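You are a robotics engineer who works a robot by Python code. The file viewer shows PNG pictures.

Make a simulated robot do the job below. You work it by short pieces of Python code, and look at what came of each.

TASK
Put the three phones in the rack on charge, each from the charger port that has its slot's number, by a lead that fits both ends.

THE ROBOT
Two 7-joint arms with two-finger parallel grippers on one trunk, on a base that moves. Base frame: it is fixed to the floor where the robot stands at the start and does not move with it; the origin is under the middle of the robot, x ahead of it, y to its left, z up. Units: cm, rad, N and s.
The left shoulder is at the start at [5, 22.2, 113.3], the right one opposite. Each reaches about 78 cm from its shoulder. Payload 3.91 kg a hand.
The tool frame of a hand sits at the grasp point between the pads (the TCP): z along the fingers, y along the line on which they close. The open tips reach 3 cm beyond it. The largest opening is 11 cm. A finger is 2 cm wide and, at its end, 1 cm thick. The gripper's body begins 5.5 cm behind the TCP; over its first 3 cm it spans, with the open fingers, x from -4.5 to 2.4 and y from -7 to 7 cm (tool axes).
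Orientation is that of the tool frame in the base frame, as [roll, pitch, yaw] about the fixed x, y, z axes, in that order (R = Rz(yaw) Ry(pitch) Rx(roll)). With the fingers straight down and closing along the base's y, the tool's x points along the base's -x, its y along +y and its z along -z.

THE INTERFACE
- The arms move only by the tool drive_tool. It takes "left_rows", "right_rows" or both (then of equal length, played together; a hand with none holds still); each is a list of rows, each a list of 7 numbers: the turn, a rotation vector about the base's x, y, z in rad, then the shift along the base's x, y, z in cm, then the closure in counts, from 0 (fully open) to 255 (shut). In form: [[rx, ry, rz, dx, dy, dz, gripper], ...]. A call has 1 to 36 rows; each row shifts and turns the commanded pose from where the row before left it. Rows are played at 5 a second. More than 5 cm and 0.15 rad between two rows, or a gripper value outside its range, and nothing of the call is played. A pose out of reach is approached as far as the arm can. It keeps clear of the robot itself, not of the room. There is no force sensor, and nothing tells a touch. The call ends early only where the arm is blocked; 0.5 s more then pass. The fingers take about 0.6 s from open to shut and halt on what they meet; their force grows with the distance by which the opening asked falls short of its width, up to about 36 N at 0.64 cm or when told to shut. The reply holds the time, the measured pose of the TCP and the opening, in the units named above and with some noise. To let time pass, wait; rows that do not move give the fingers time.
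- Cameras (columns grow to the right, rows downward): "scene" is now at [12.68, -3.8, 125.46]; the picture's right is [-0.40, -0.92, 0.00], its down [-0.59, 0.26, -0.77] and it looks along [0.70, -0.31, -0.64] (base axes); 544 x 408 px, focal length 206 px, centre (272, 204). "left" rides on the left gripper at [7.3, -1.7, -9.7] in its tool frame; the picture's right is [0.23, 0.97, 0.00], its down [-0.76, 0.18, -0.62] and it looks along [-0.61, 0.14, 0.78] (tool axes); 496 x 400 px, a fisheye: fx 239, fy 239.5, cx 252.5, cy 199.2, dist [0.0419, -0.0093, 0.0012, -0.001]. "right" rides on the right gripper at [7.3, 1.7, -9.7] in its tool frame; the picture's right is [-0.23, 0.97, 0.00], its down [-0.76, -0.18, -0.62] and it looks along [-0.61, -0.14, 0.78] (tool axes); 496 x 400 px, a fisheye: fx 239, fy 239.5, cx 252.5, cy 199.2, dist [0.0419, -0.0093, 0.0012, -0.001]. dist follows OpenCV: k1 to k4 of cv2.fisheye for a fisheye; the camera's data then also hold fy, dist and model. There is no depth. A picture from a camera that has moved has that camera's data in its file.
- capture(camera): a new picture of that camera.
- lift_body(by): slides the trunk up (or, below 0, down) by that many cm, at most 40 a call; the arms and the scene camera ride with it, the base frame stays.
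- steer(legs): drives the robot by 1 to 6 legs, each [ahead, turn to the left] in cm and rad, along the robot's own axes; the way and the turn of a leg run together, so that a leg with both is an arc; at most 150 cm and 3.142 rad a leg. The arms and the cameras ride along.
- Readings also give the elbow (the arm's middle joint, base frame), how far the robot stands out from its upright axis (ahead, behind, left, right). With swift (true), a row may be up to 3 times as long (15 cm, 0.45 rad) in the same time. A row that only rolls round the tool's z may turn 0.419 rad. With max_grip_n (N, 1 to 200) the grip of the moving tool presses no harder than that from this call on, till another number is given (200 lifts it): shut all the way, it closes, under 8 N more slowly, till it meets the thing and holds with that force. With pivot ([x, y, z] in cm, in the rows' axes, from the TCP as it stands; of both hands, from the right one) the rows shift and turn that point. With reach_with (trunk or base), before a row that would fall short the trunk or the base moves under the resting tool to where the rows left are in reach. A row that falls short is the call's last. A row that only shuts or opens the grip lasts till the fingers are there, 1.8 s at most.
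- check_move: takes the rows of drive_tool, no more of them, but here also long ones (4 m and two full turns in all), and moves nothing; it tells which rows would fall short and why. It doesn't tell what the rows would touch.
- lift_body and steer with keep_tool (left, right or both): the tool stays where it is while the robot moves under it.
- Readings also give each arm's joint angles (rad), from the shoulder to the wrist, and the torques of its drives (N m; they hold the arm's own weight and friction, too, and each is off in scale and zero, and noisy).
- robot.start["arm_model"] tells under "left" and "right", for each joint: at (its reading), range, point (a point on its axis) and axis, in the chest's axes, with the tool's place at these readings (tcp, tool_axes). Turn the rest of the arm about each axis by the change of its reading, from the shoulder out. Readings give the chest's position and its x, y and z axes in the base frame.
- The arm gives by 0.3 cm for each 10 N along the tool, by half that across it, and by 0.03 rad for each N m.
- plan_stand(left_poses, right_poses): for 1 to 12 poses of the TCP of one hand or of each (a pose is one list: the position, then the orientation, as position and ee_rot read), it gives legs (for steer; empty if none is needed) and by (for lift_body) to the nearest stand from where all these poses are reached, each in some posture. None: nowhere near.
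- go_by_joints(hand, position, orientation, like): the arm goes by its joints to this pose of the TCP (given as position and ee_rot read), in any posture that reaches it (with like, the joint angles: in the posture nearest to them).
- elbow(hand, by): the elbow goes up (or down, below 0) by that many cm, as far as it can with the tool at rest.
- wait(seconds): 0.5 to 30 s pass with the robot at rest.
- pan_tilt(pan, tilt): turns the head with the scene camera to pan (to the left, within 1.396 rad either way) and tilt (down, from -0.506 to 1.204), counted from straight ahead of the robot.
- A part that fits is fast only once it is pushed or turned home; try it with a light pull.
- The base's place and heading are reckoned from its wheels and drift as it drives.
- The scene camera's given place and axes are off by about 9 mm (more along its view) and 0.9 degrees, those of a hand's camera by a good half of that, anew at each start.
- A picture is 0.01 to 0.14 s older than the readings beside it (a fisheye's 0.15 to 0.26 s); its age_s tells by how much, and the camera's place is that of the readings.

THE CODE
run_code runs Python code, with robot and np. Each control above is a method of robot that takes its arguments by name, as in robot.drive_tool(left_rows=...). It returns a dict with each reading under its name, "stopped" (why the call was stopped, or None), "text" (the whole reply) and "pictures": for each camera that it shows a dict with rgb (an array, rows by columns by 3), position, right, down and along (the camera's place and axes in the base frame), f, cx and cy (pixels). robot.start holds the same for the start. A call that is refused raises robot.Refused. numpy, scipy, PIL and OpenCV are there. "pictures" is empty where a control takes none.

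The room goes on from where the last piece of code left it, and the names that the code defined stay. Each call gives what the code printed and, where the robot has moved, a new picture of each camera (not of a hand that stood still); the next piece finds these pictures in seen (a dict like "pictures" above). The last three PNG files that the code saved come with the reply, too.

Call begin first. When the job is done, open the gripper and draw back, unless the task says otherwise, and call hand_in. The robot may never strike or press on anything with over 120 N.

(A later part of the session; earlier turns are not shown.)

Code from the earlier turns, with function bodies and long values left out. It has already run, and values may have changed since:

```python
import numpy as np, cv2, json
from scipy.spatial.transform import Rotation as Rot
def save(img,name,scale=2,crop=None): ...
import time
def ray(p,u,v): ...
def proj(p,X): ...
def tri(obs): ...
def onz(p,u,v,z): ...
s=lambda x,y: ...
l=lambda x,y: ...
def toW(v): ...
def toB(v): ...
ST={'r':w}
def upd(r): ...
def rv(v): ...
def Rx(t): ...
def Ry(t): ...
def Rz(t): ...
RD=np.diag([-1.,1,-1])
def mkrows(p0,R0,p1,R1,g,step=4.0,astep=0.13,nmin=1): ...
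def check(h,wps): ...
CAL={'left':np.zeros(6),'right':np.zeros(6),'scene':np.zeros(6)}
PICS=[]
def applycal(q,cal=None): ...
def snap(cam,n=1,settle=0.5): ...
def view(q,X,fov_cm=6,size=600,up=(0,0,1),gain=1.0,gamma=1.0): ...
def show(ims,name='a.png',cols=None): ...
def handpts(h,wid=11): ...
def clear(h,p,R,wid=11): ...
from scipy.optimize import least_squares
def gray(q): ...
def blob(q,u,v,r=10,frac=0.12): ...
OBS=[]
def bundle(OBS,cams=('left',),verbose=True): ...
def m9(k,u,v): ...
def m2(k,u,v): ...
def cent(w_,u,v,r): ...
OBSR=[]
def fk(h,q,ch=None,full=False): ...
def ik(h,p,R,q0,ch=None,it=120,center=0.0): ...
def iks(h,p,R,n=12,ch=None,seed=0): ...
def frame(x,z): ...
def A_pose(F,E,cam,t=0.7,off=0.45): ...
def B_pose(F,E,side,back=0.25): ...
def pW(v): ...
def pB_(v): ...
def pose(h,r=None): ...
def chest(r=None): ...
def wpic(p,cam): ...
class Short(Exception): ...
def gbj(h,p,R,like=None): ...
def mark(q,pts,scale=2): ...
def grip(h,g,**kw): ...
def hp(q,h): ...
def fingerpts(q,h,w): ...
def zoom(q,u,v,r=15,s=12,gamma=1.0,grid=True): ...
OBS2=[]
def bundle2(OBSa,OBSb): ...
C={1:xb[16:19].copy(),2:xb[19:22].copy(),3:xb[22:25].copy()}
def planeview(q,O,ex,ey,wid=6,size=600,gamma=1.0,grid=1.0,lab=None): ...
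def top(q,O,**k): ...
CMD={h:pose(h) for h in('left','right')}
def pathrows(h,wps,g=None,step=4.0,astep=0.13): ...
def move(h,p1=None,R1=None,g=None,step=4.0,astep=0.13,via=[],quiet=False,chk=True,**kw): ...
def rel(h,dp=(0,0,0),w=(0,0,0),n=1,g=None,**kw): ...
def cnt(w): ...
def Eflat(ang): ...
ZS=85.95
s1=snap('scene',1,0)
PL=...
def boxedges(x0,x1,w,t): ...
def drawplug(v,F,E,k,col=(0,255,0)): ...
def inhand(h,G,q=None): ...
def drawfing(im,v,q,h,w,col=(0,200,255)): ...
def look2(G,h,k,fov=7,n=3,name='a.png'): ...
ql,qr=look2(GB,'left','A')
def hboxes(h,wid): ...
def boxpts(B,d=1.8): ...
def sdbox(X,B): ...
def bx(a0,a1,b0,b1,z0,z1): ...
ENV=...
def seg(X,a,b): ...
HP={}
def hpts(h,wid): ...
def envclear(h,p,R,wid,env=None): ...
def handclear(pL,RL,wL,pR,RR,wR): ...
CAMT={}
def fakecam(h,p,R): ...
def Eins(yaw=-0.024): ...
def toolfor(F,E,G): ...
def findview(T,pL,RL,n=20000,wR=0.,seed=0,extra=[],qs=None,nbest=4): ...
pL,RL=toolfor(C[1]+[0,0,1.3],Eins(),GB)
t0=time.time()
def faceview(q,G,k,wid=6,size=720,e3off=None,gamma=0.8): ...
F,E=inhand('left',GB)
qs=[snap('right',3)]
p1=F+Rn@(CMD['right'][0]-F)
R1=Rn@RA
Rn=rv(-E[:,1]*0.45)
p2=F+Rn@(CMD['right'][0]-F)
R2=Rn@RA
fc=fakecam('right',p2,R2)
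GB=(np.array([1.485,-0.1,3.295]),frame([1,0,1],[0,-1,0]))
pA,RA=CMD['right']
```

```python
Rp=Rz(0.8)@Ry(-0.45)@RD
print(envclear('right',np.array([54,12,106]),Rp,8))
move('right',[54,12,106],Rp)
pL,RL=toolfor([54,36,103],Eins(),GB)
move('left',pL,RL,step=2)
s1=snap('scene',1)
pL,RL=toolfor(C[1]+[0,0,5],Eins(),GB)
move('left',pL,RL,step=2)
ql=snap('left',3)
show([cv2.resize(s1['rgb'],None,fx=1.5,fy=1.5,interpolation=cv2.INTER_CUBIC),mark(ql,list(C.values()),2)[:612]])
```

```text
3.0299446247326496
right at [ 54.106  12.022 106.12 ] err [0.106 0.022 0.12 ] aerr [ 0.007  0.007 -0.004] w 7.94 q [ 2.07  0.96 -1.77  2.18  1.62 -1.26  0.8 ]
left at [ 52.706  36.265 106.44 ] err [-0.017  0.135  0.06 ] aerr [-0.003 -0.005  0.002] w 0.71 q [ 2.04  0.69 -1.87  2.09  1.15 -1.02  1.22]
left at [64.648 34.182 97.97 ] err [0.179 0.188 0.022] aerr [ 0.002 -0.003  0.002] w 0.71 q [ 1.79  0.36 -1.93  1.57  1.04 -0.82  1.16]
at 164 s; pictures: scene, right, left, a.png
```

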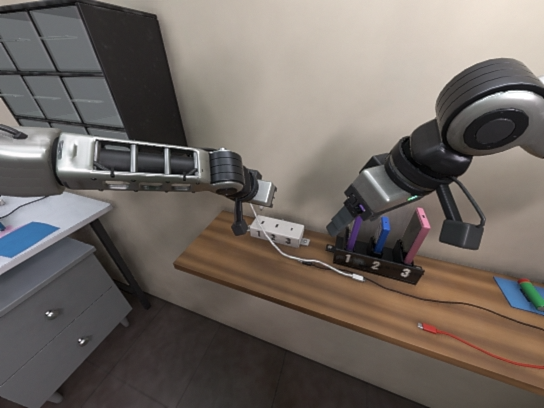

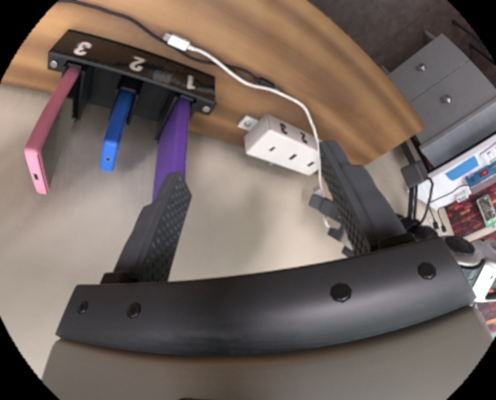

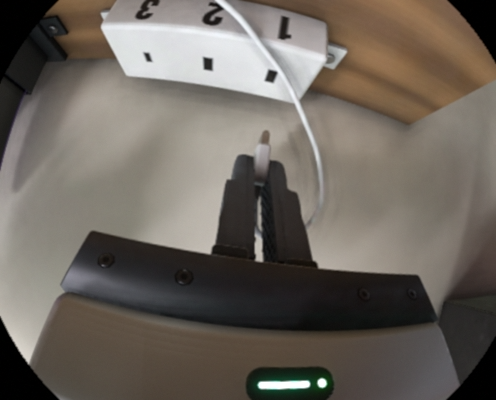

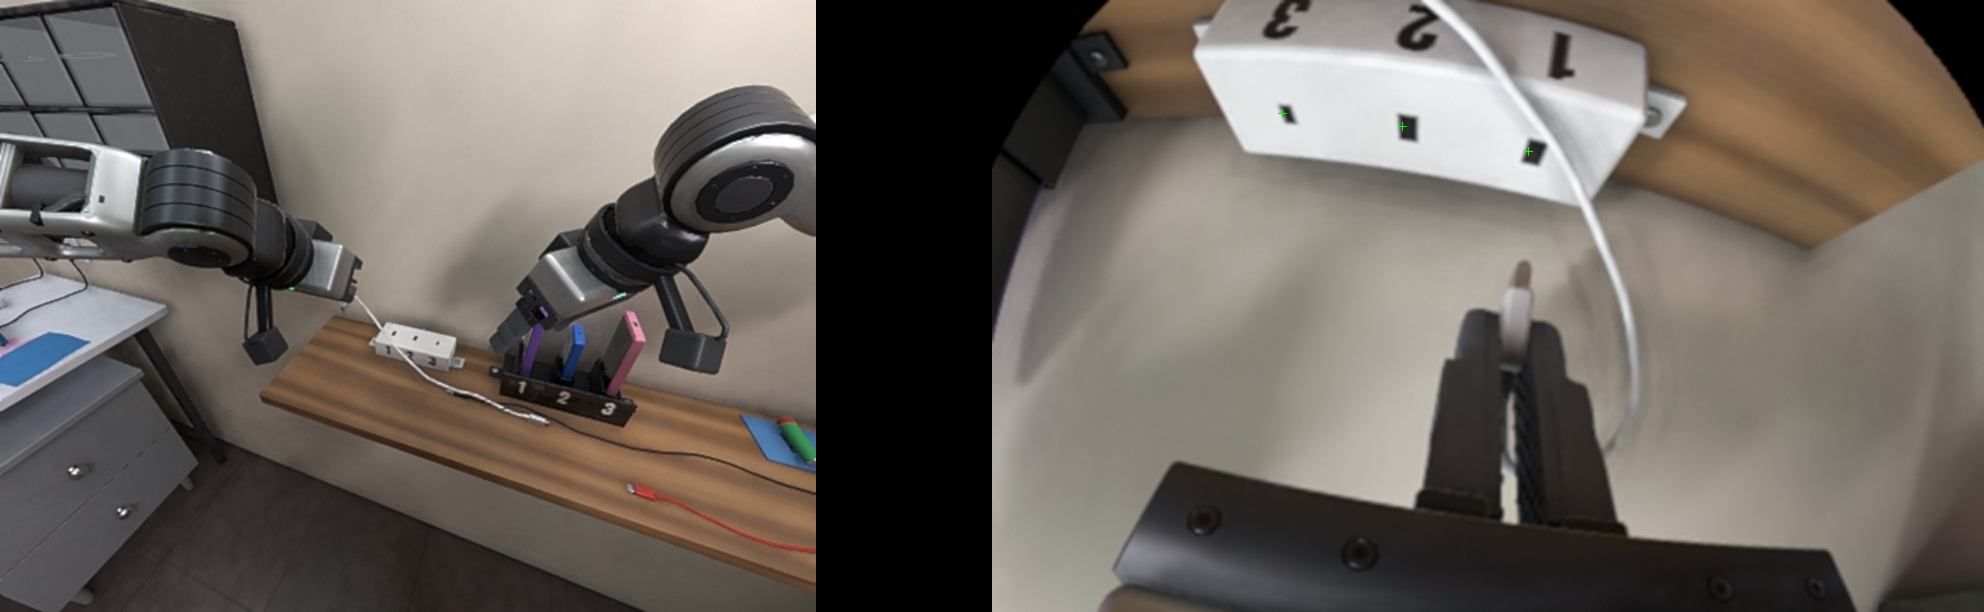

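```python
def portobs(q,pts,guess=np.zeros(3),r=12):
    o={}
    for k,X in pts.items():
        u,v=proj(q,X+guess)
        try: o[k]=blob(q,u,v,r)
        except Exception as e: pass
    return o
def fitshift(qos,pts,prior=(0.5,0.5,0.5),x0=np.zeros(3)):
    def res(d): return np.concatenate([proj(q,pts[k]+d)-uv for q,o in qos for k,uv in o.items()]+[0.3*(d-x0)/np.array(prior)])
    s=least_squares(res,x0); return s.x,res(s.x)[:-3]
g=np.array([0,0.15,0])
qos=[(ql,portobs(ql,C,g))]
print(fitshift(qos,C))
for hgt in(3.2,2.0):
    pL,RL=toolfor(C[1]+[0,0.15,hgt],Eins(),GB)
    move('left',pL-[0.15,0.15,0],RL,step=0.6)
    ql=snap('left',3); qos.append((ql,portobs(ql,C,g))); print(fitshift(qos[-1:],C))
print(fitshift(qos,C))
F,E=inhand('left',GB)
v=view(ql,F+[0,0,-1],6,720)
im=drawplug(v,F,E,'A')
show([v,im])
```

```text
(array([ 0.02 ,  0.185, -0.001]), array([-0.155,  0.516,  0.105, -0.331, -0.014, -0.197]))
left at [64.478 34.201 96.2  ] err [0.159 0.207 0.052] aerr [ 0.001 -0.003  0.003] w 0.71 q [ 1.75  0.36 -1.94  1.57  0.98 -0.81  1.19]
(array([0.017, 0.159, 0.044]), array([-0.146,  0.414,  0.154, -0.402, -0.047, -0.017]))
left at [64.594 34.189 95.07 ] err [0.276 0.196 0.122] aerr [ 0.002 -0.003  0.002] w 0.71 q [ 1.72  0.35 -1.95  1.56  0.95 -0.8   1.21]
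(array([0.045, 0.048, 0.068]), array([-0.128,  0.454,  0.122, -0.457, -0.025, -0.   ]))
(array([-0.005,  0.134,  0.059]), array([-0.939,  0.837, -0.871,  0.018, -1.073,  0.208, -0.49 ,  0.361, -0.3  , -0.45 , -0.551, -0.037,  1.401,  0.269,  1.461, -0.768,  0.992, -0.403]))
at 167 s; pictures: scene, left, a.png
```

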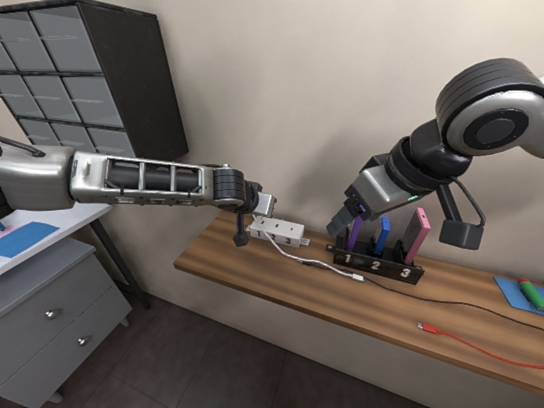

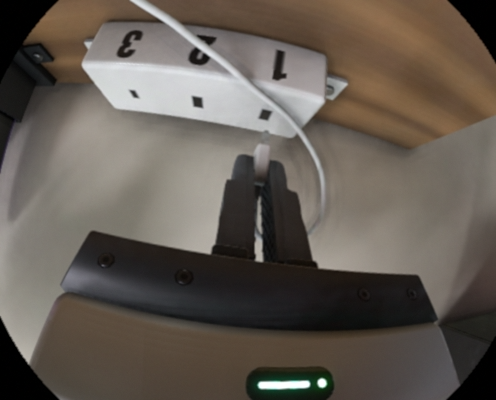

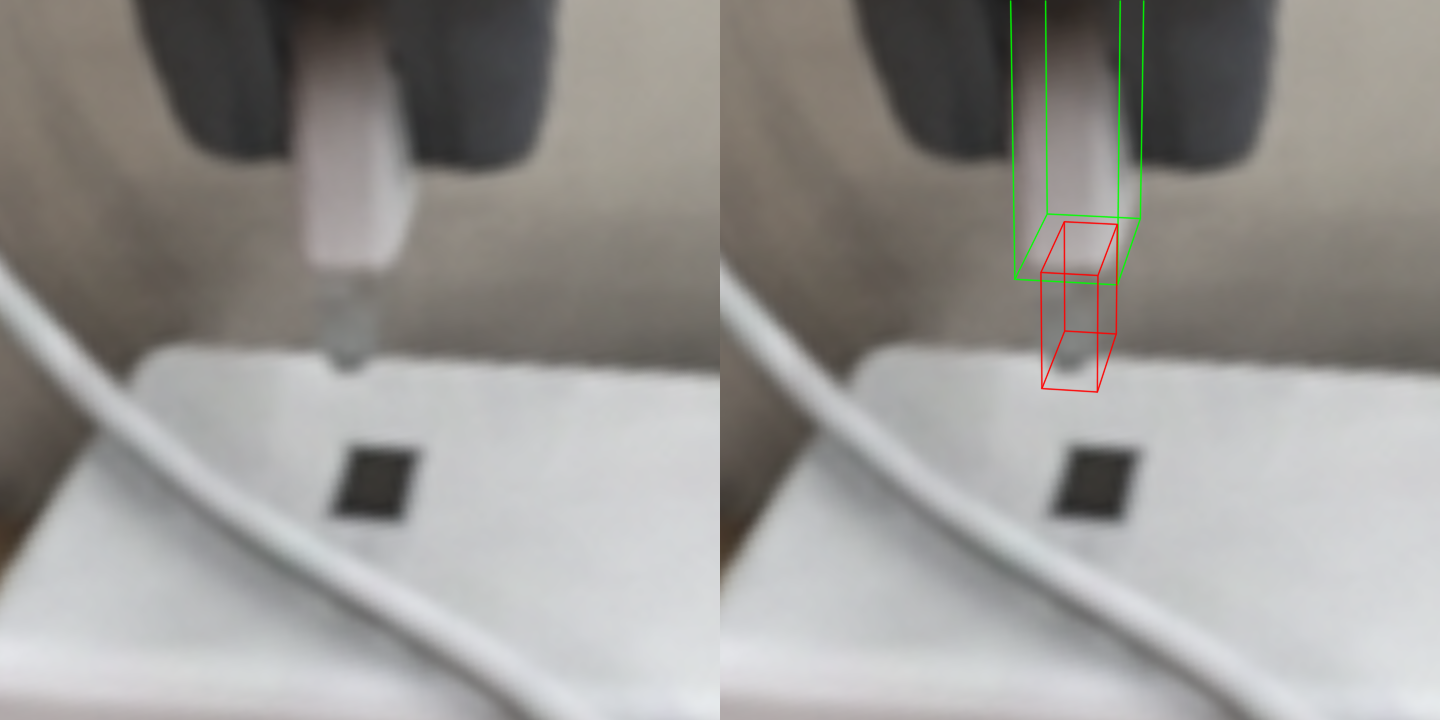

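```python
GB=(GB[0]-0.1*GB[1][:,0],GB[1])
def findview(T,pL,RL,n=40000,wR=0.,seed=0,extra=[],qs=None,nbest=4,elr=(0.2,0.75),Dr=(10,27)):
    rng=np.random.default_rng(seed); out=[]; env=ENV+extra
    q0=np.array(ST['r']['right_joint angles']) if qs is None else qs
    BL=hboxes('left',0.8); BR=hboxes('right',wR); ch=chest()
    qL=ik('left',pL,RL,ST['r']['left_joint angles'],ch)[0]; ptsL=fk('left',qL,ch,True)[2]
    N=n*5
    az=rng.uniform(0.6,1.65,N); el=rng.uniform(*elr,N); D=rng.uniform(*Dr,N)
    cp=T+D[:,None]*np.stack([-np.cos(az)*np.cos(el),-np.sin(az)*np.cos(el),np.sin(el)],1)
    Rs=Rot.from_euler('ZYZ',np.stack([rng.uniform(-0.3,1.9,N),-rng.uniform(0,1.8,N),rng.uniform(-1.8,1.8,N)],1)).as_matrix()@RD
    dc=np.einsum('nij,ni->nj',Rs@CAMT['right'][1],T-cp)
    q_={k:PICS[0][k] for k in('f','fy','cx','cy','dist','model')}; q_.update(position=np.zeros(3),right=[1,0,0],down=[0,1,0],along=[0,0,1])
    uv=proj(q_,dc); ok=(uv[:,1]>35)&(uv[:,1]<245)&(np.hypot(uv[:,0]-252,uv[:,1]-199)<205)
    ps=cp-Rs@CAMT['right'][0]; sc=D/np.sin(az)*(1+0.3*abs(el-0.4))
    key=np.array([[0,0,3],[0,0,-1],[-1,5,-7],[-1,-5,-7],[8.3,1.9,-11],[0,0,-18]],float); mg=[2,2,3,3,4,6]
    for k_,m_ in zip(key,mg):
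        X=ps+Rs@k_; ok&=(sdbox(X,env)>m_)&(sdbox((X-pL)@RL,BL)>m_)
    idx=np.where(ok)[0]; idx=idx[np.argsort(sc[idx])]
    for i in idx[:4000]:
        p,R=ps[i],Rs[i]
        ln=T+[0,0,0.2]+np.linspace(0.04,0.8,30)[:,None]*(cp[i]-T)
        if sdbox((ln-p)@R,BR[:4]).min()<0.8 or sdbox(ln[4:],env).min()<0.4 or sdbox((ln[4:]-pL)@RL,BL).min()<0.3: continue
        if envclear('right',p,R,wR,env)<1.8: continue
        if min(handclear(pL+[0,0,dz],RL,0.8,p,R,wR) for dz in(-1,1.5))<2.0: continue
        q,e,m=ik('right',p,R,q0,ch,it=60,center=0.5)
        if e>5e-3 or m<0.15 or q[5]>-0.2: continue
        pts=fk('right',q,ch,True)[2]; fa=pts[3]+np.linspace(0,1,8)[:,None]*(pts[5]-pts[3])
        if sdbox(fa,env).min()<8 or seg(fa,ptsL[3],ptsL[5]).min()<14 or sdbox((fa-pL)@RL,BL).min()<8: continue
        out.append((p,R,q)); print('score %.1f az %.2f el %.2f D %.1f uv %d %d'%(sc[i],az[i],el[i],D[i],*uv[i]),p,'z',R[:,2],'x',R[:,0],np.round(q,2))
        if len(out)>=nbest: break
    return out
pL,RL=toolfor(C[1]+[0,0,1.3],Eins(),GB)
t0=time.time(); vs=findview(C[1],pL,RL,wR=0.,nbest=6); print(time.time()-t0)
vs2=findview(C[1],pL,RL,wR=11.,nbest=6)
```

```text
score 25.5 az 1.45 el 0.68 D 23.4 uv 138 79 [57.567 21.454 96.208] z [ 0.105  0.416 -0.903] x [ 0.994 -0.08   0.079] [ 1.44  0.7  -1.42  1.83  1.42 -1.23 -1.59]
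score 26.9 az 1.08 el 0.44 D 23.4 uv 135 50 [51.829 24.351 93.561] z [ 0.249  0.602 -0.759] x [ 0.923 -0.386 -0.003] [ 1.22  0.71 -1.39  2.13  0.92 -1.07 -0.93]
score 27.1 az 1.51 el 0.65 D 25.1 uv 58 171 [58.155 17.498 95.869] z [ 0.003  0.018 -1.   ] x [ 0.959 -0.282 -0.002] [ 1.67  0.56 -1.66  1.64  1.65 -1.51 -1.44]
score 27.5 az 1.19 el 0.37 D 25.3 uv 340 179 [64.108 20.861 97.145] z [ 0.676  0.363 -0.641] x [-0.001 -0.87  -0.494] [ 1.32  0.69 -1.42  1.97  0.58 -1.27  0.35]
score 27.6 az 1.19 el 0.34 D 25.1 uv 313 106 [62.052 22.15  99.299] z [ 0.605  0.641 -0.473] x [ 0.193 -0.695 -0.693] [ 1.18  0.82 -1.3   2.08  0.49 -0.94  0.33]
score 27.6 az 1.09 el 0.37 D 24.2 uv 104 83 [51.52  24.226 94.819] z [ 0.075  0.648 -0.758] x [ 0.753 -0.535 -0.383] [ 1.22  0.75 -1.32  2.06  1.23 -0.99 -0.76]
4.184057950973511
score 27.5 az 1.22 el 0.40 D 25.8 uv 210 207 [59.149 22.105 95.175] z [-0.017  0.496 -0.868] x [-0.054 -0.867 -0.495] [ 1.32  0.68 -1.3   1.69  1.54 -1.21 -0.22]
score 27.7 az 1.19 el 0.41 D 25.7 uv 227 194 [59.641 22.203 95.1  ] z [ 0.336  0.405 -0.85 ] x [ 0.241 -0.91  -0.338] [ 1.39  0.67 -1.43  1.89  1.09 -1.22 -0.14]
score 28.1 az 1.21 el 0.37 D 26.0 uv 194 178 [58.176 22.255 95.852] z [ 0.074  0.571 -0.817] x [ 0.141 -0.817 -0.558] [ 1.29  0.74 -1.28  1.83  1.42 -1.1  -0.3 ]
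score 28.1 az 1.17 el 0.38 D 25.8 uv 257 202 [60.724 21.671 94.991] z [ 0.574  0.349 -0.741] x [ 0.285 -0.933 -0.218] [ 1.36  0.66 -1.48  1.99  0.72 -1.3  -0.03]
score 28.7 az 1.20 el 0.33 D 26.3 uv 263 119 [59.261 21.95  97.851] z [ 0.502  0.682 -0.532] x [ 0.441 -0.731 -0.521] [ 1.16  0.85 -1.3   2.13  0.62 -0.9  -0.04]
score 28.8 az 1.13 el 0.42 D 25.8 uv 196 200 [57.67  23.059 95.898] z [-0.008  0.503 -0.864] x [-0.081 -0.861 -0.501] [ 1.34  0.67 -1.31  1.74  1.52 -1.2  -0.12]
at 167 s; pictures: none, as the robot has not moved
```

```python
def pathclear(h,wps,wid=None,env=None,n=12):
    o='left' if h=='right' else 'right'; wid=ST['r'][h+'_gripper_width'] if wid is None else wid
    p0,R0=CMD[h]; po,Ro=pose(o); wo=ST['r'][o+'_gripper_width']; me=mh=99
    for p1,R1 in wps:
        p1=np.array(p1,float); w=Rot.from_matrix(R1@R0.T).as_rotvec()
        for t in np.linspace(0,1,n)[1:]:
            p=p0+t*(p1-p0); R=rv(t*w)@R0
            me=min(me,envclear(h,p,R,wid,env))
            mh=min(mh,handclear(po,Ro,wo,p,R,wid) if h=='right' else handclear(p,R,wid,po,Ro,wo))
        p0,R0=p1,R1
    return round(me,2),round(mh,2)
def smove(h,wps,menv=1.2,mhand=1.2,wid=None,**kw):
    c=pathclear(h,wps,wid)
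    if c[0]<menv or c[1]<mhand: raise Short('clearance %s'%(c,))
    return move(h,wps[-1][0],wps[-1][1],via=wps[:-1],**kw)
pV,RV,_=vs2[0]; pV=pV+[-0.7,0,0.3]
wps=[(pV+[-6,-3,7],RV),(pV+[-3,0,2],RV),(pV,RV)]
print(pathclear('right',wps,11))
smove('right',wps,wid=11,g=0,step=2.5)
def both(T,k,fov=5,n=4,name='a.png',G=None):
    ql=snap('left',n); qr=snap('right',n,0); F,E=inhand('left',G or GB); out=[]
    for q in(ql,qr):
        v=view(q,T+[0,0,0.7],fov,600); out+=[v,drawplug(v,F,E,k)]
        u=proj(v,T); cv2.drawMarker(out[-1],(int(u[0]),int(u[1])),(0,255,255),cv2.MARKER_CROSS,12,1)
    show(out,name,cols=2); return ql,qr
ql,qr=both(C[1],'A')
print(fitshift([(ql,portobs(ql,C))],C)); print(inhand('left',GB)[0])
```

```text
(np.float64(1.6), np.float64(4.04))
right at [58.48 22.2  95.5 ] err [0.031 0.096 0.025] aerr [-0.001  0.006 -0.003] w 10.99 q [ 1.66  0.69 -1.74  1.7   1.78 -0.96 -0.22]
(array([0.047, 0.054, 0.054]), array([-0.162,  0.454,  0.194, -0.494, -0.066,  0.038]))
[65.87  34.063 91.833]
at 170 s; pictures: scene, right, a.png
```

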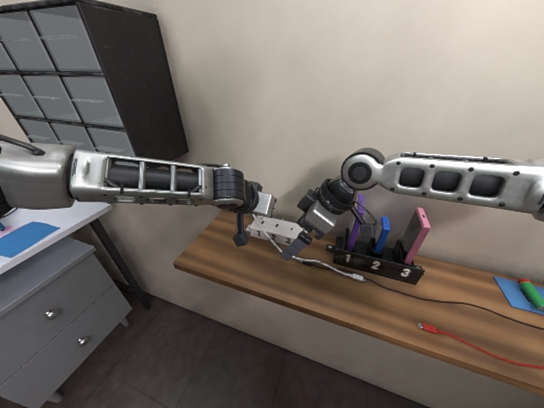

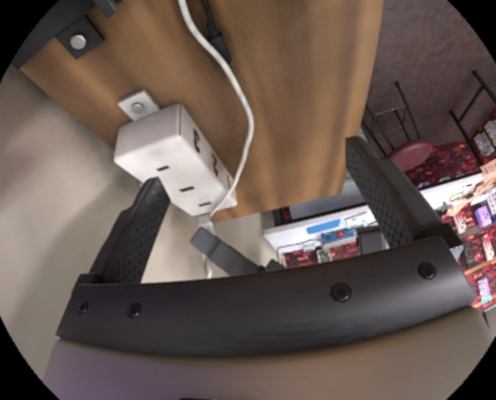

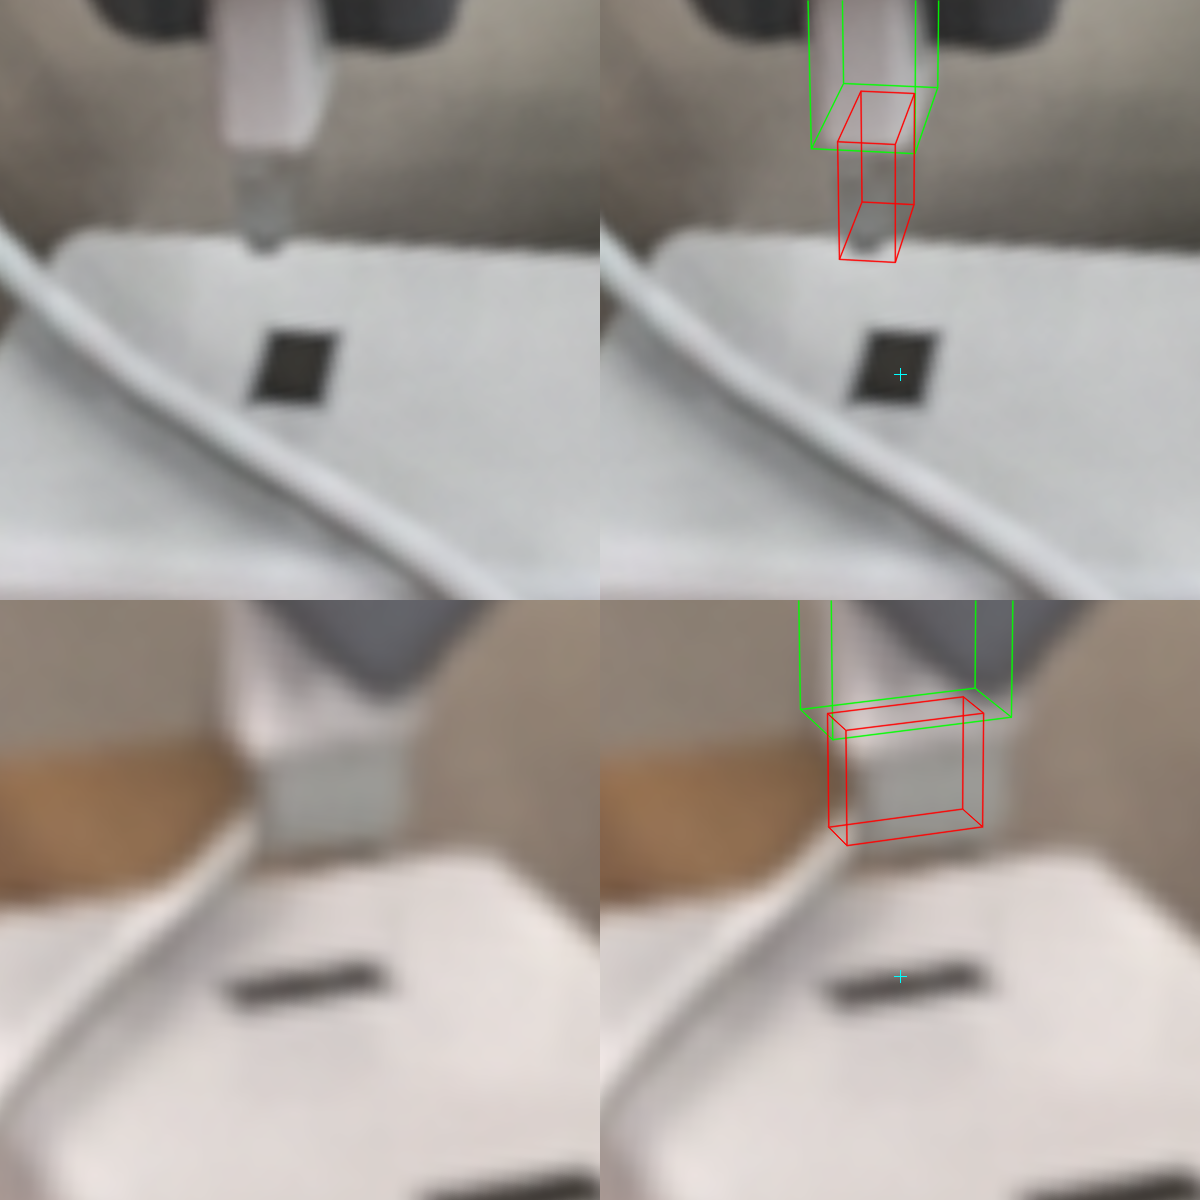

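```python
GB=(GB[0]+0.2*GB[1][:,1],GB[1])
rel('left',(-0.28,-0.15,-0.7),n=3)
ql,qr=both(C[1],'A')
sh,_=fitshift([(ql,portobs(ql,{k:C[k] for k in(2,3)}))],C,prior=(0.1,0.5,0.1),x0=np.array([0.04,0.05,0.05])); print(sh, inhand('left',GB)[0]-C[1]-sh, pose('left')[0]-CMD['left'][0])
```

```text
[0.059 0.079 0.093] [ 0.125 -0.104  1.403] [0.406 0.122 0.092]
at 172 s; pictures: scene, left, a.png
```

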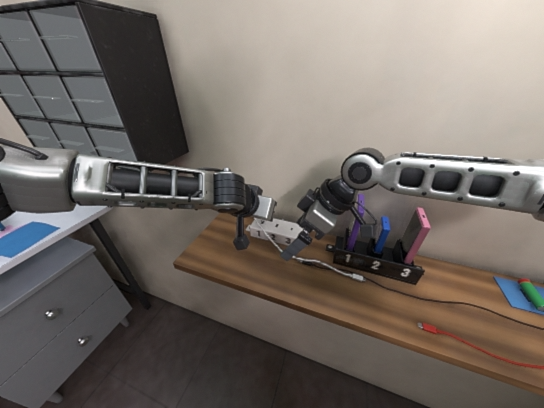

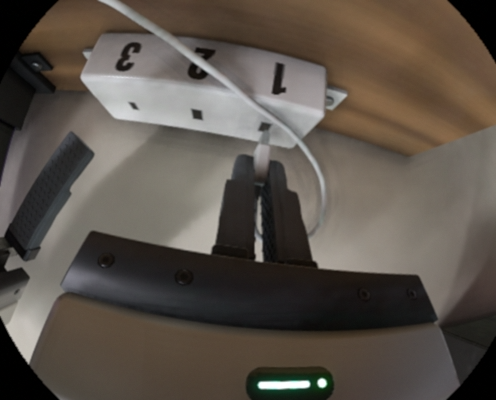

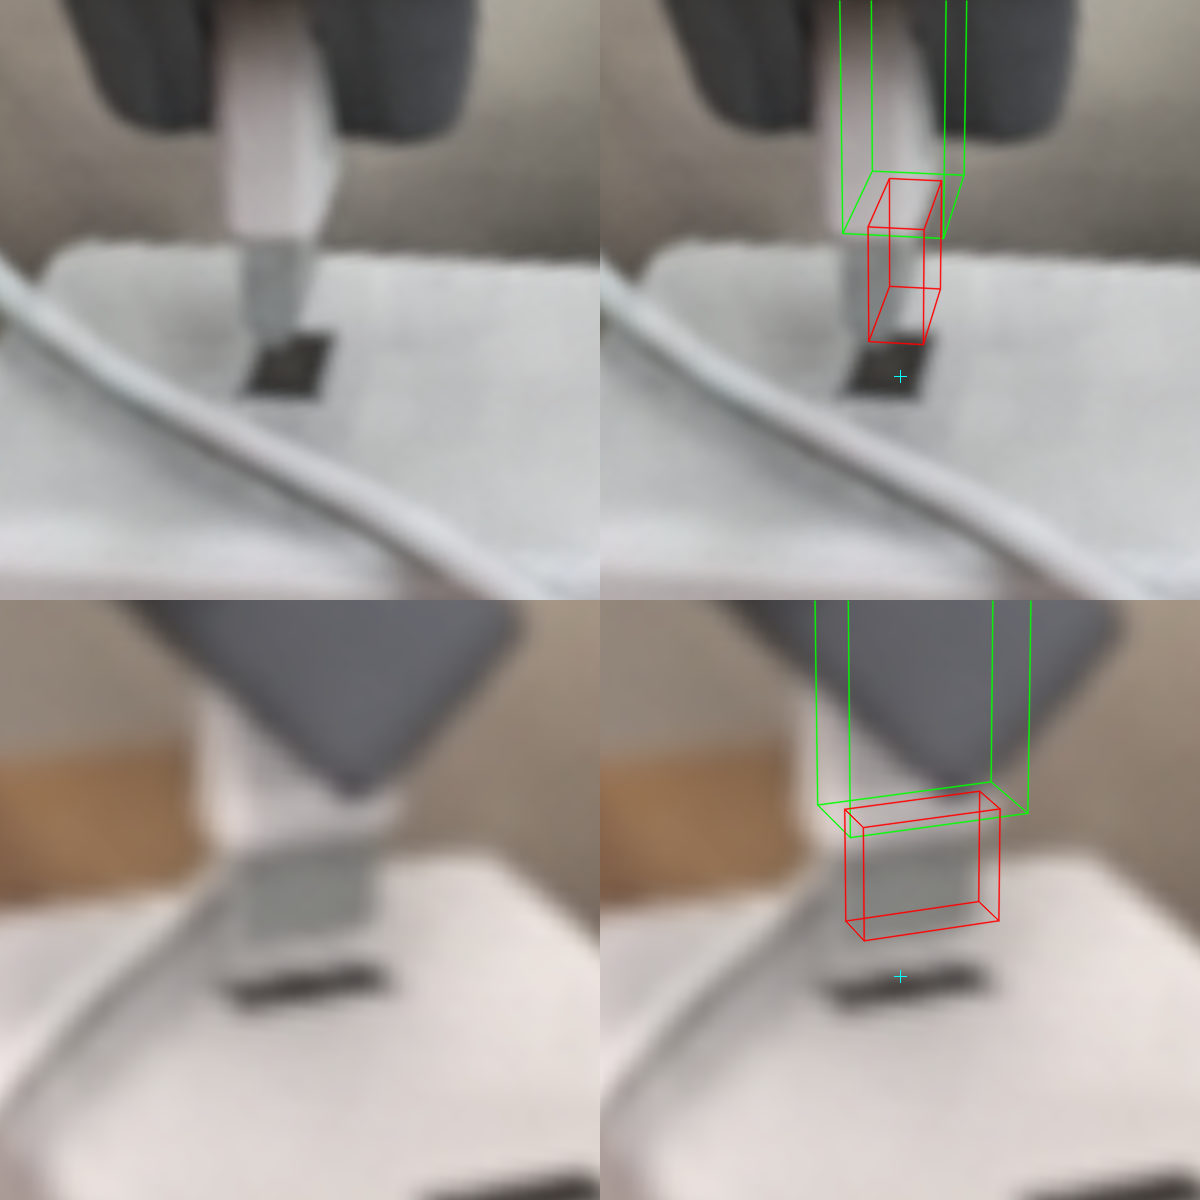

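```python
for q in PICS[-26:]:
    h=q['cam']
    if h=='scene': continue
    p,R=hp(q,h); print(q['id'],h,q['t'],R.T@(q['p0']-p),Rot.from_matrix(R.T@q['R0']).as_rotvec())
for k in range(4):
    w=upd(robot.wait(seconds=0.5)); c=robot.capture(camera='left')
    print(w['left_position'],w['left_ee_rot'],w['left_joint angles'],c['pictures']['left']['position'],c['pictures']['left']['along'], fk('left',w['left_joint angles'])[0]-pose('left')[0])
```

```text
33 right 110.5 [ 7.368  1.685 -9.823] [-0.48  -0.605  1.724]
34 right 112.6 [ 7.096  1.711 -9.872] [-0.479 -0.6    1.723]
35 right 114.9 [ 7.159  1.79  -9.741] [-0.476 -0.604  1.722]
36 right 123.9 [ 7.211  1.662 -9.637] [-0.475 -0.603  1.723]
37 right 131.4 [ 7.073  1.725 -9.657] [-0.478 -0.603  1.722]
38 right 133.2 [ 7.363  1.783 -9.747] [-0.476 -0.605  1.722]
41 left 146.2 [ 7.299 -1.713 -9.907] [-0.561 -0.452  1.289]
42 right 146.2 [ 7.296  1.747 -9.746] [-0.477 -0.604  1.723]
43 left 148.0 [ 7.325 -1.744 -9.692] [-0.57  -0.452  1.286]
44 right 148.0 [ 7.292  1.738 -9.743] [-0.477 -0.603  1.722]
45 left 151.1 [ 7.258 -1.672 -9.925] [-0.57  -0.447  1.289]
46 right 151.1 [ 7.329  1.545 -9.809] [-0.479 -0.602  1.723]
47 left 154.4 [ 7.232 -1.762 -9.693] [-0.567 -0.45   1.287]
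48 right 154.4 [ 7.343  1.655 -9.747] [-0.479 -0.599  1.724]
49 right 154.9 [ 7.343  1.655 -9.747] [-0.479 -0.599  1.724]
50 right 156.3 [ 7.223  1.614 -9.799] [-0.477 -0.602  1.724]
52 left 164.2 [ 7.347 -1.577 -9.883] [-0.569 -0.45   1.287]
53 left 165.8 [ 7.203 -1.677 -9.739] [-0.57  -0.449  1.288]
54 left 167.2 [ 7.238 -1.719 -9.76 ] [-0.567 -0.45   1.288]
55 left 170.5 [ 7.238 -1.719 -9.76 ] [-0.567 -0.45   1.287]
56 right 170.5 [ 7.276  1.623 -9.876] [-0.48  -0.599  1.722]
57 left 171.8 [ 7.319 -1.614 -9.94 ] [-0.57  -0.45   1.288]
58 right 171.8 [ 7.284  1.632 -9.868] [-0.48  -0.599  1.722]
[70.73, 17.62, 94.35] [3.14, 0.788, 2.872] [1.721, 0.351, -1.96, 1.571, 0.929, -0.798, 1.237] [58.53 19.31 96.18] [ 0.985 -0.123 -0.119] [-0.03   0.164  0.134]
[70.73, 17.62, 94.35] [3.14, 0.788, 2.872] [1.721, 0.351, -1.96, 1.571, 0.929, -0.798, 1.237] [58.53 19.31 96.17] [ 0.985 -0.123 -0.12 ] [-0.03   0.164  0.134]
[70.73, 17.62, 94.35] [3.14, 0.788, 2.872] [1.721, 0.351, -1.96, 1.571, 0.929, -0.798, 1.237] [58.53 19.31 96.17] [ 0.985 -0.123 -0.12 ] [-0.03   0.164  0.134]
[70.73, 17.62, 94.35] [3.14, 0.788, 2.872] [1.721, 0.351, -1.96, 1.571, 0.929, -0.798, 1.237] [58.53 19.31 96.17] [ 0.985 -0.123 -0.12 ] [-0.03   0.164  0.134]
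at 174 s; pictures: scene
```

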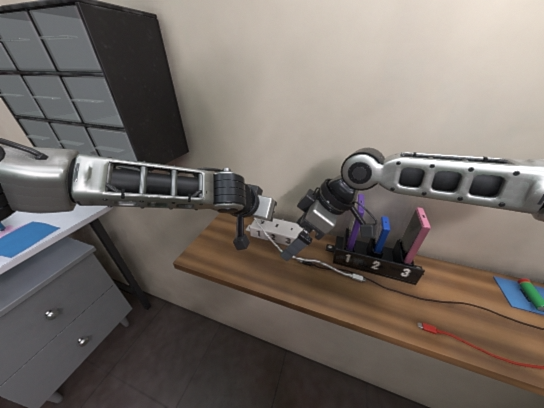

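```python
TC={}
ts={h:np.array([hp(q,h)[1].T@(q['p0']-hp(q,h)[0]) for q in PICS if q['cam']==h]) for h in('left','right')}
for h in ts: print(h,len(ts[h]),ts[h].mean(0),ts[h].std(0))
tm=(ts['left'].mean(0)*[1,-1,1]+ts['right'].mean(0))/2
for h in ts:
    Rm=Rot.from_matrix([hp(q,h)[1].T@q['R0'] for q in PICS if q['cam']==h]).mean().as_matrix()
    TC[h]=(tm*([1,-1,1] if h=='left' else 1),Rm)
def fuse(q,extra=[]):
    h=q['cam']
    if h=='scene' or q.get('fused'): return q
    p,R=hp(q,h); R2=q['R0']@TC[h][1].T; p2=q['p0']-R2@TC[h][0]
    Rf=Rot.from_matrix([R,R2]+[e[1] for e in extra]).mean().as_matrix(); pf=np.mean([p,p2]+[e[0] for e in extra],0)
    q['left' if h=='left' else 'righth']=(pf,Rf); q['R0']=Rf@TC[h][1]; q['p0']=pf+Rf@TC[h][0]; q['fused']=True
    return applycal(q)
for q in PICS: fuse(q)
OBS3=list(OBS2)
for i in(36,37,38,52,53,54):
    for k,uv in portobs(PICS[i],C,np.array([0,0.05,0]),14 if i<40 else 12).items():
        if i in(37,) and k==3: continue
        OBS3.append((i,'c%d'%k,*uv))
xb,nb=bundle2(OBS+OBSR,OBS3)
```

```text
left 26 [ 7.266 -1.674 -9.746] [0.067 0.076 0.092]
right 30 [ 7.26   1.714 -9.738] [0.083 0.086 0.072]
rms 0.4918593925357965 b [-0.011  0.309  0.273  0.175  0.481  0.243  0.349  1.191  0.58   0.59  -0.152 -0.223 -0.11  -0.076 -0.154  0.945 -0.318  0.905 -0.469  0.716 -0.316 -0.867
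 -0.267 -1.011  0.168 -0.329  0.053 -0.454 -0.082 -0.518 -0.132  0.005 -0.336 -0.103 -0.516 -0.257 -0.813  0.412 -0.508  0.447 -0.24   0.309  0.342 -0.01
  0.434 -0.125  0.511 -0.381] fing [ 0.214 -0.298  0.375 -0.199  0.215 -0.201 -0.103 -0.115 -0.323  0.052  0.065 -0.116  0.056  0.009 -0.19  -0.287]
[0.004, -0.0082, 0.0002, -0.1315, -0.3467, 0.0104] [0.0013, 0.0083, 0.0017, 0.0084, -0.4133, 0.855] [0.076 0.1   0.004 0.067]
c1 [65.673 33.861 89.575]
c2 [65.605 29.668 89.587]
c3 [65.538 25.473 89.593]
p1 [ 52.065 -40.303  87.186]
p2 [ 54.288 -40.355  87.19 ]
s [ 53.289 -31.918  86.281]
at 174 s; pictures: none, as the robot has not moved
```

```python
CAL['left']=xb[:6].copy(); CAL['right']=xb[6:12].copy()
for q in PICS: applycal(q)
C0={j:xb[13+3*j:16+3*j].copy() for j in(1,2,3)}
C={j:Rz(xb[14])@(C0[j]-[65,30,0])+[65+xb[12],30+xb[13],0] for j in C0}
for h in('left','right'):
    c=CAL[h]; CAMT[h]=(TC[h][0]+TC[h][1]@c[3:6],TC[h][1]@rv(c[:3]))
def fpose(h):
    a=pose(h); b=fk(h,ST['r'][h+'_joint angles']); return (a[0]+b[0]-FKB[h])/2,a[1]
FKB={'left':np.zeros(3),'right':np.zeros(3)}
def snap(cam,n=1,settle=0.5):
    if settle: upd(robot.wait(seconds=settle))
    ps=[robot.capture(camera=cam)['pictures'][cam] for _ in range(n)]
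    q=wpic(ps[-1],cam)
    if n>1: q['rgb']=np.mean([p['rgb'].astype(np.float32) for p in ps],0).round().astype(np.uint8)
    q['left']=pose('left'); q['righth']=pose('right'); q['id']=len(PICS); q['t']=ST['r']['time_s']
    q['cmd']=dict(CMD); q['fk']={h:fk(h,ST['r'][h+'_joint angles']) for h in('left','right')}
    PICS.append(q); return fuse(q)
def tau(h,n=3):
    t=[ST['r'][h+'_joint torques']]
    for _ in range(n-1): t.append(upd(robot.wait(seconds=0.5))[h+'_joint torques'])
    return np.mean(t,0)
def force(h,t,t0):
    P_,Rt,pts,axs=fk(h,ST['r'][h+'_joint angles'],None,True)
    J=np.cross(axs,P_+3*Rt[:,2]-pts)/100; W=np.array([1,1,1,1,3,3,3.])[:,None]
    return -np.linalg.lstsq(J*W,(t-t0)*W[:,0],rcond=None)[0]   # force on the hand
def descend(h,n,dz=0.2,fmax=12,t0=None,nt=2):
    t0=tau(h) if t0 is None else t0
    for k in range(n):
        p=rel(h,(0,0,-dz)); f=force(h,tau(h,nt),t0)
        print('cmd z %.2f'%CMD[h][0][2],'meas',p,'fk',fk(h,ST['r'][h+'_joint angles'])[0],'F',np.round(f,1),'w',ST['r'][h+'_gripper_width'])
        if f[2]>fmax: break
    return t0
rel('left',(-0.02,-0.07,-0.1))
t0=descend('left',4,0.2,8)
ql,qr=both(C[1],'A')
```

```text
cmd z 93.95 meas [64.27  33.963 94.2  ] fk [64.323 34.044 94.174] F [-0.3 -0.   0.1] w 0.71
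cmd z 93.75 meas [64.221 34.033 93.99 ] fk [64.329 34.051 93.979] F [ 0.4 -0.7 -0.2] w 0.71
cmd z 93.55 meas [64.391 33.973 93.86 ] fk [64.332 34.06  93.859] F [-0.1 -0.3  2.1] w 0.71
cmd z 93.35 meas [64.046 33.989 93.72 ] fk [64.322 34.022 93.759] F [ 0.4 -0.1  3.6] w 0.71
at 180 s; pictures: scene, left, a.png
```

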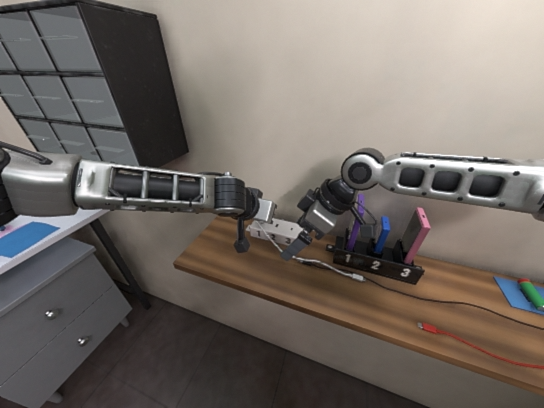

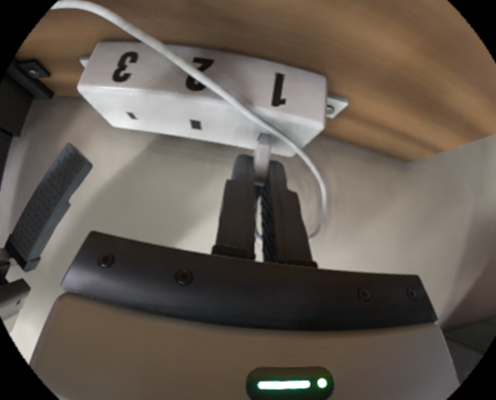

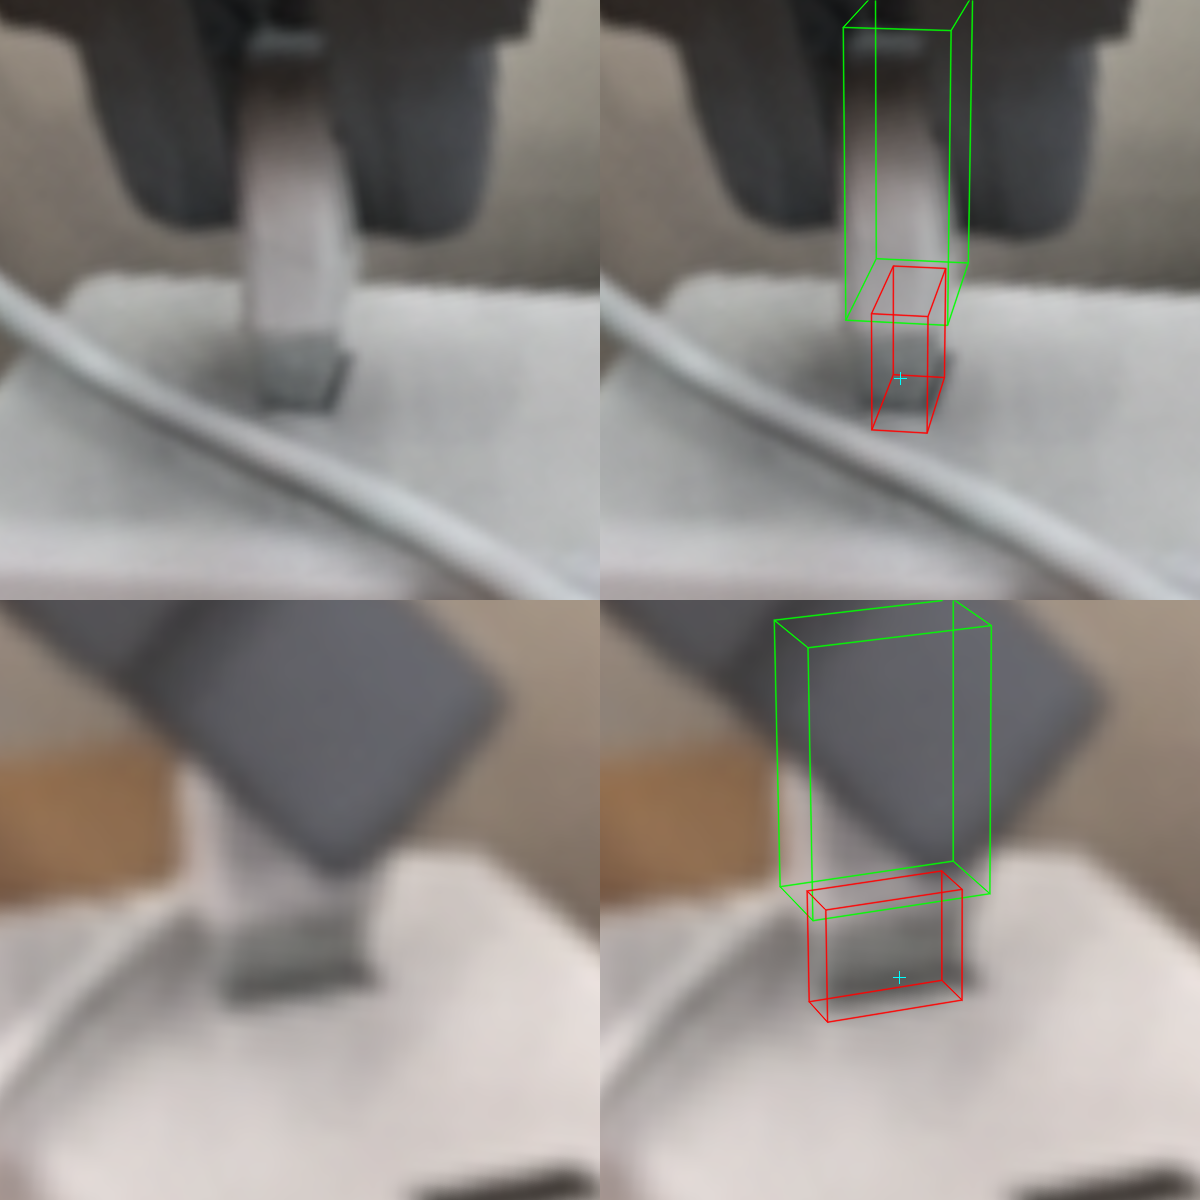

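```python
rel('left',(0.05,0,0))
descend('left',6,0.2,16,t0)
ql,qr=both(C[1],'A')
```

```text
cmd z 93.15 meas [64.284 33.987 93.68 ] fk [64.364 34.097 93.657] F [ 0.6 -0.   5.5] w 0.71
cmd z 92.95 meas [64.291 33.999 93.45 ] fk [64.248 33.899 93.56 ] F [0.2 0.1 6.8] w 0.71
cmd z 92.75 meas [64.315 34.067 93.52 ] fk [64.245 33.963 93.455] F [1.8 0.5 8.2] w 0.71
cmd z 92.55 meas [64.294 33.99  93.41 ] fk [64.246 33.967 93.406] F [1.8 0.5 9.5] w 0.71
cmd z 92.35 meas [64.425 33.837 93.04 ] fk [64.249 34.033 92.997] F [0.7 0.3 8.2] w 0.71
cmd z 92.15 meas [64.415 33.835 93.04 ] fk [64.271 33.963 93.058] F [-1.6  1.7 11. ] w 0.71
at 186 s; pictures: scene, left, a.png
```

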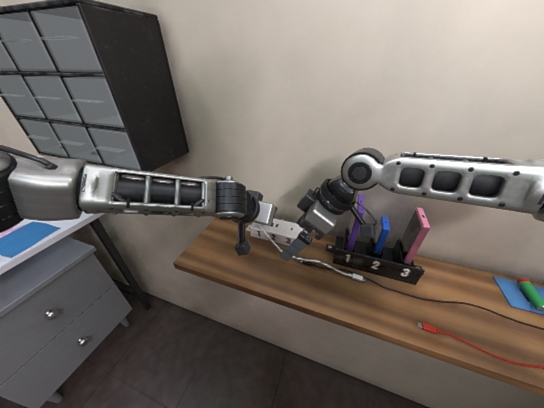

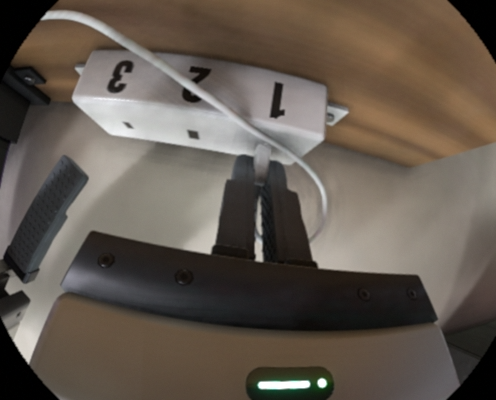

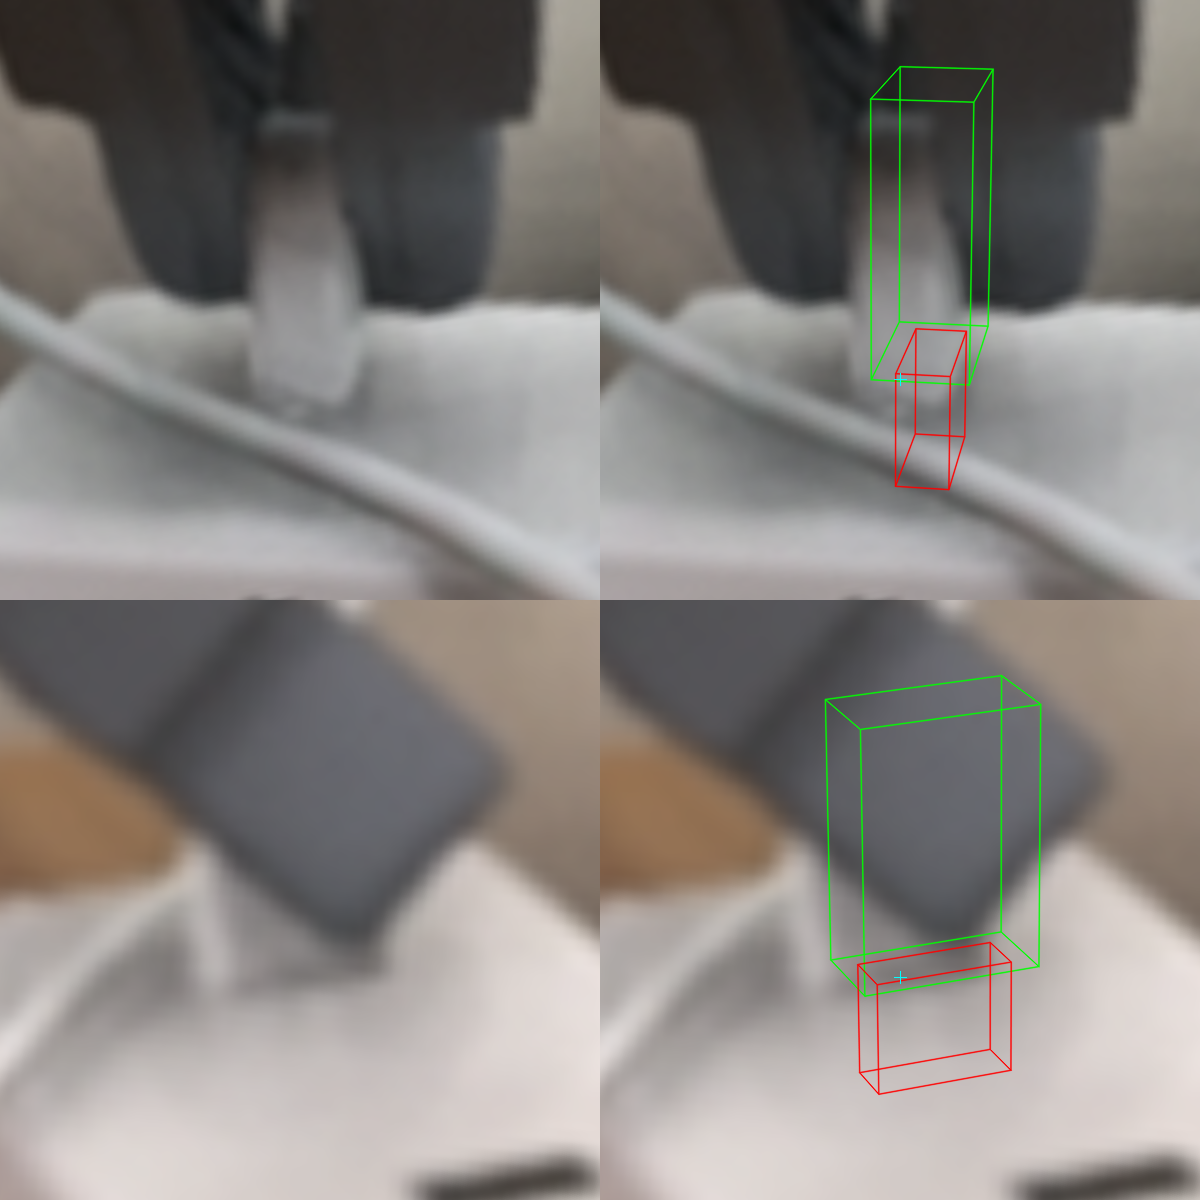

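```python
descend('left',2,0.2,18,t0)
rel('left',(0,0,0.9),n=2)
descend('left',3,-0.2,18,t0)
```

```text
cmd z 91.95 meas [64.415 33.835 93.03 ] fk [64.19  33.922 93.136] F [-1.7  0.9 13.5] w 0.71
cmd z 91.75 meas [64.406 33.832 93.02 ] fk [64.177 33.895 93.077] F [-2.2  0.9 16.1] w 0.71
cmd z 92.85 meas [64.454 33.844 93.04 ] fk [64.317 33.772 93.016] F [ 2.5 -0.3 -0.3] w 0.71
cmd z 93.05 meas [64.476 33.84  93.04 ] fk [64.292 33.922 93.025] F [ 2.2 -0.5 -4.9] w 0.71
cmd z 93.25 meas [64.374 33.917 93.33 ] fk [64.385 34.024 93.365] F [-1.  -0.4 -5.8] w 0.71
at 192 s; pictures: scene, left
```

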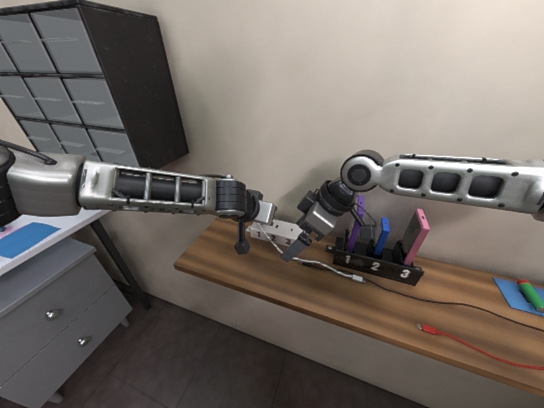

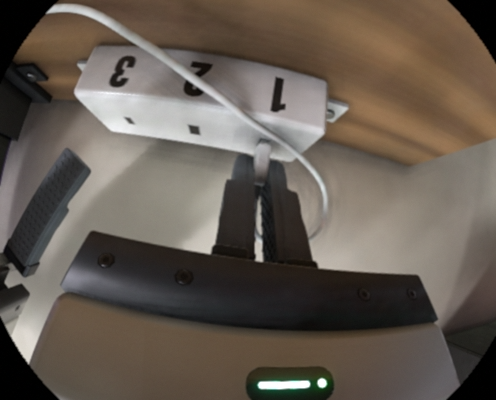

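```python
rel('left',(0,0,-0.6),n=2)
descend('left',4,0.2,15,t0)
rel('left',(0,0,92.7-CMD['left'][0][2]),n=2); print(force('left',tau('left'),t0),pose('left')[0])
print(grip('left',cnt(2.4)))
ql,qr=both(C[1],'A')
```

```text
cmd z 92.45 meas [64.354 33.995 93.43 ] fk [64.357 33.98  93.345] F [-0.9  1.   7.3] w 0.71
cmd z 92.25 meas [64.335 33.825 93.3  ] fk [64.339 34.008 93.091] F [-1.4  0.9  8. ] w 0.71
cmd z 92.05 meas [64.401 33.893 93.14 ] fk [64.367 33.954 93.09 ] F [-3.3  0.8  9.8] w 0.71
cmd z 91.85 meas [64.381 33.888 93.13 ] fk [64.329 33.956 93.02 ] F [-1.2  1.  11.3] w 0.71
[2.903 0.194 1.363] [64.42  33.898 93.14 ]
2.37
at 199 s; pictures: scene, left, a.png
```

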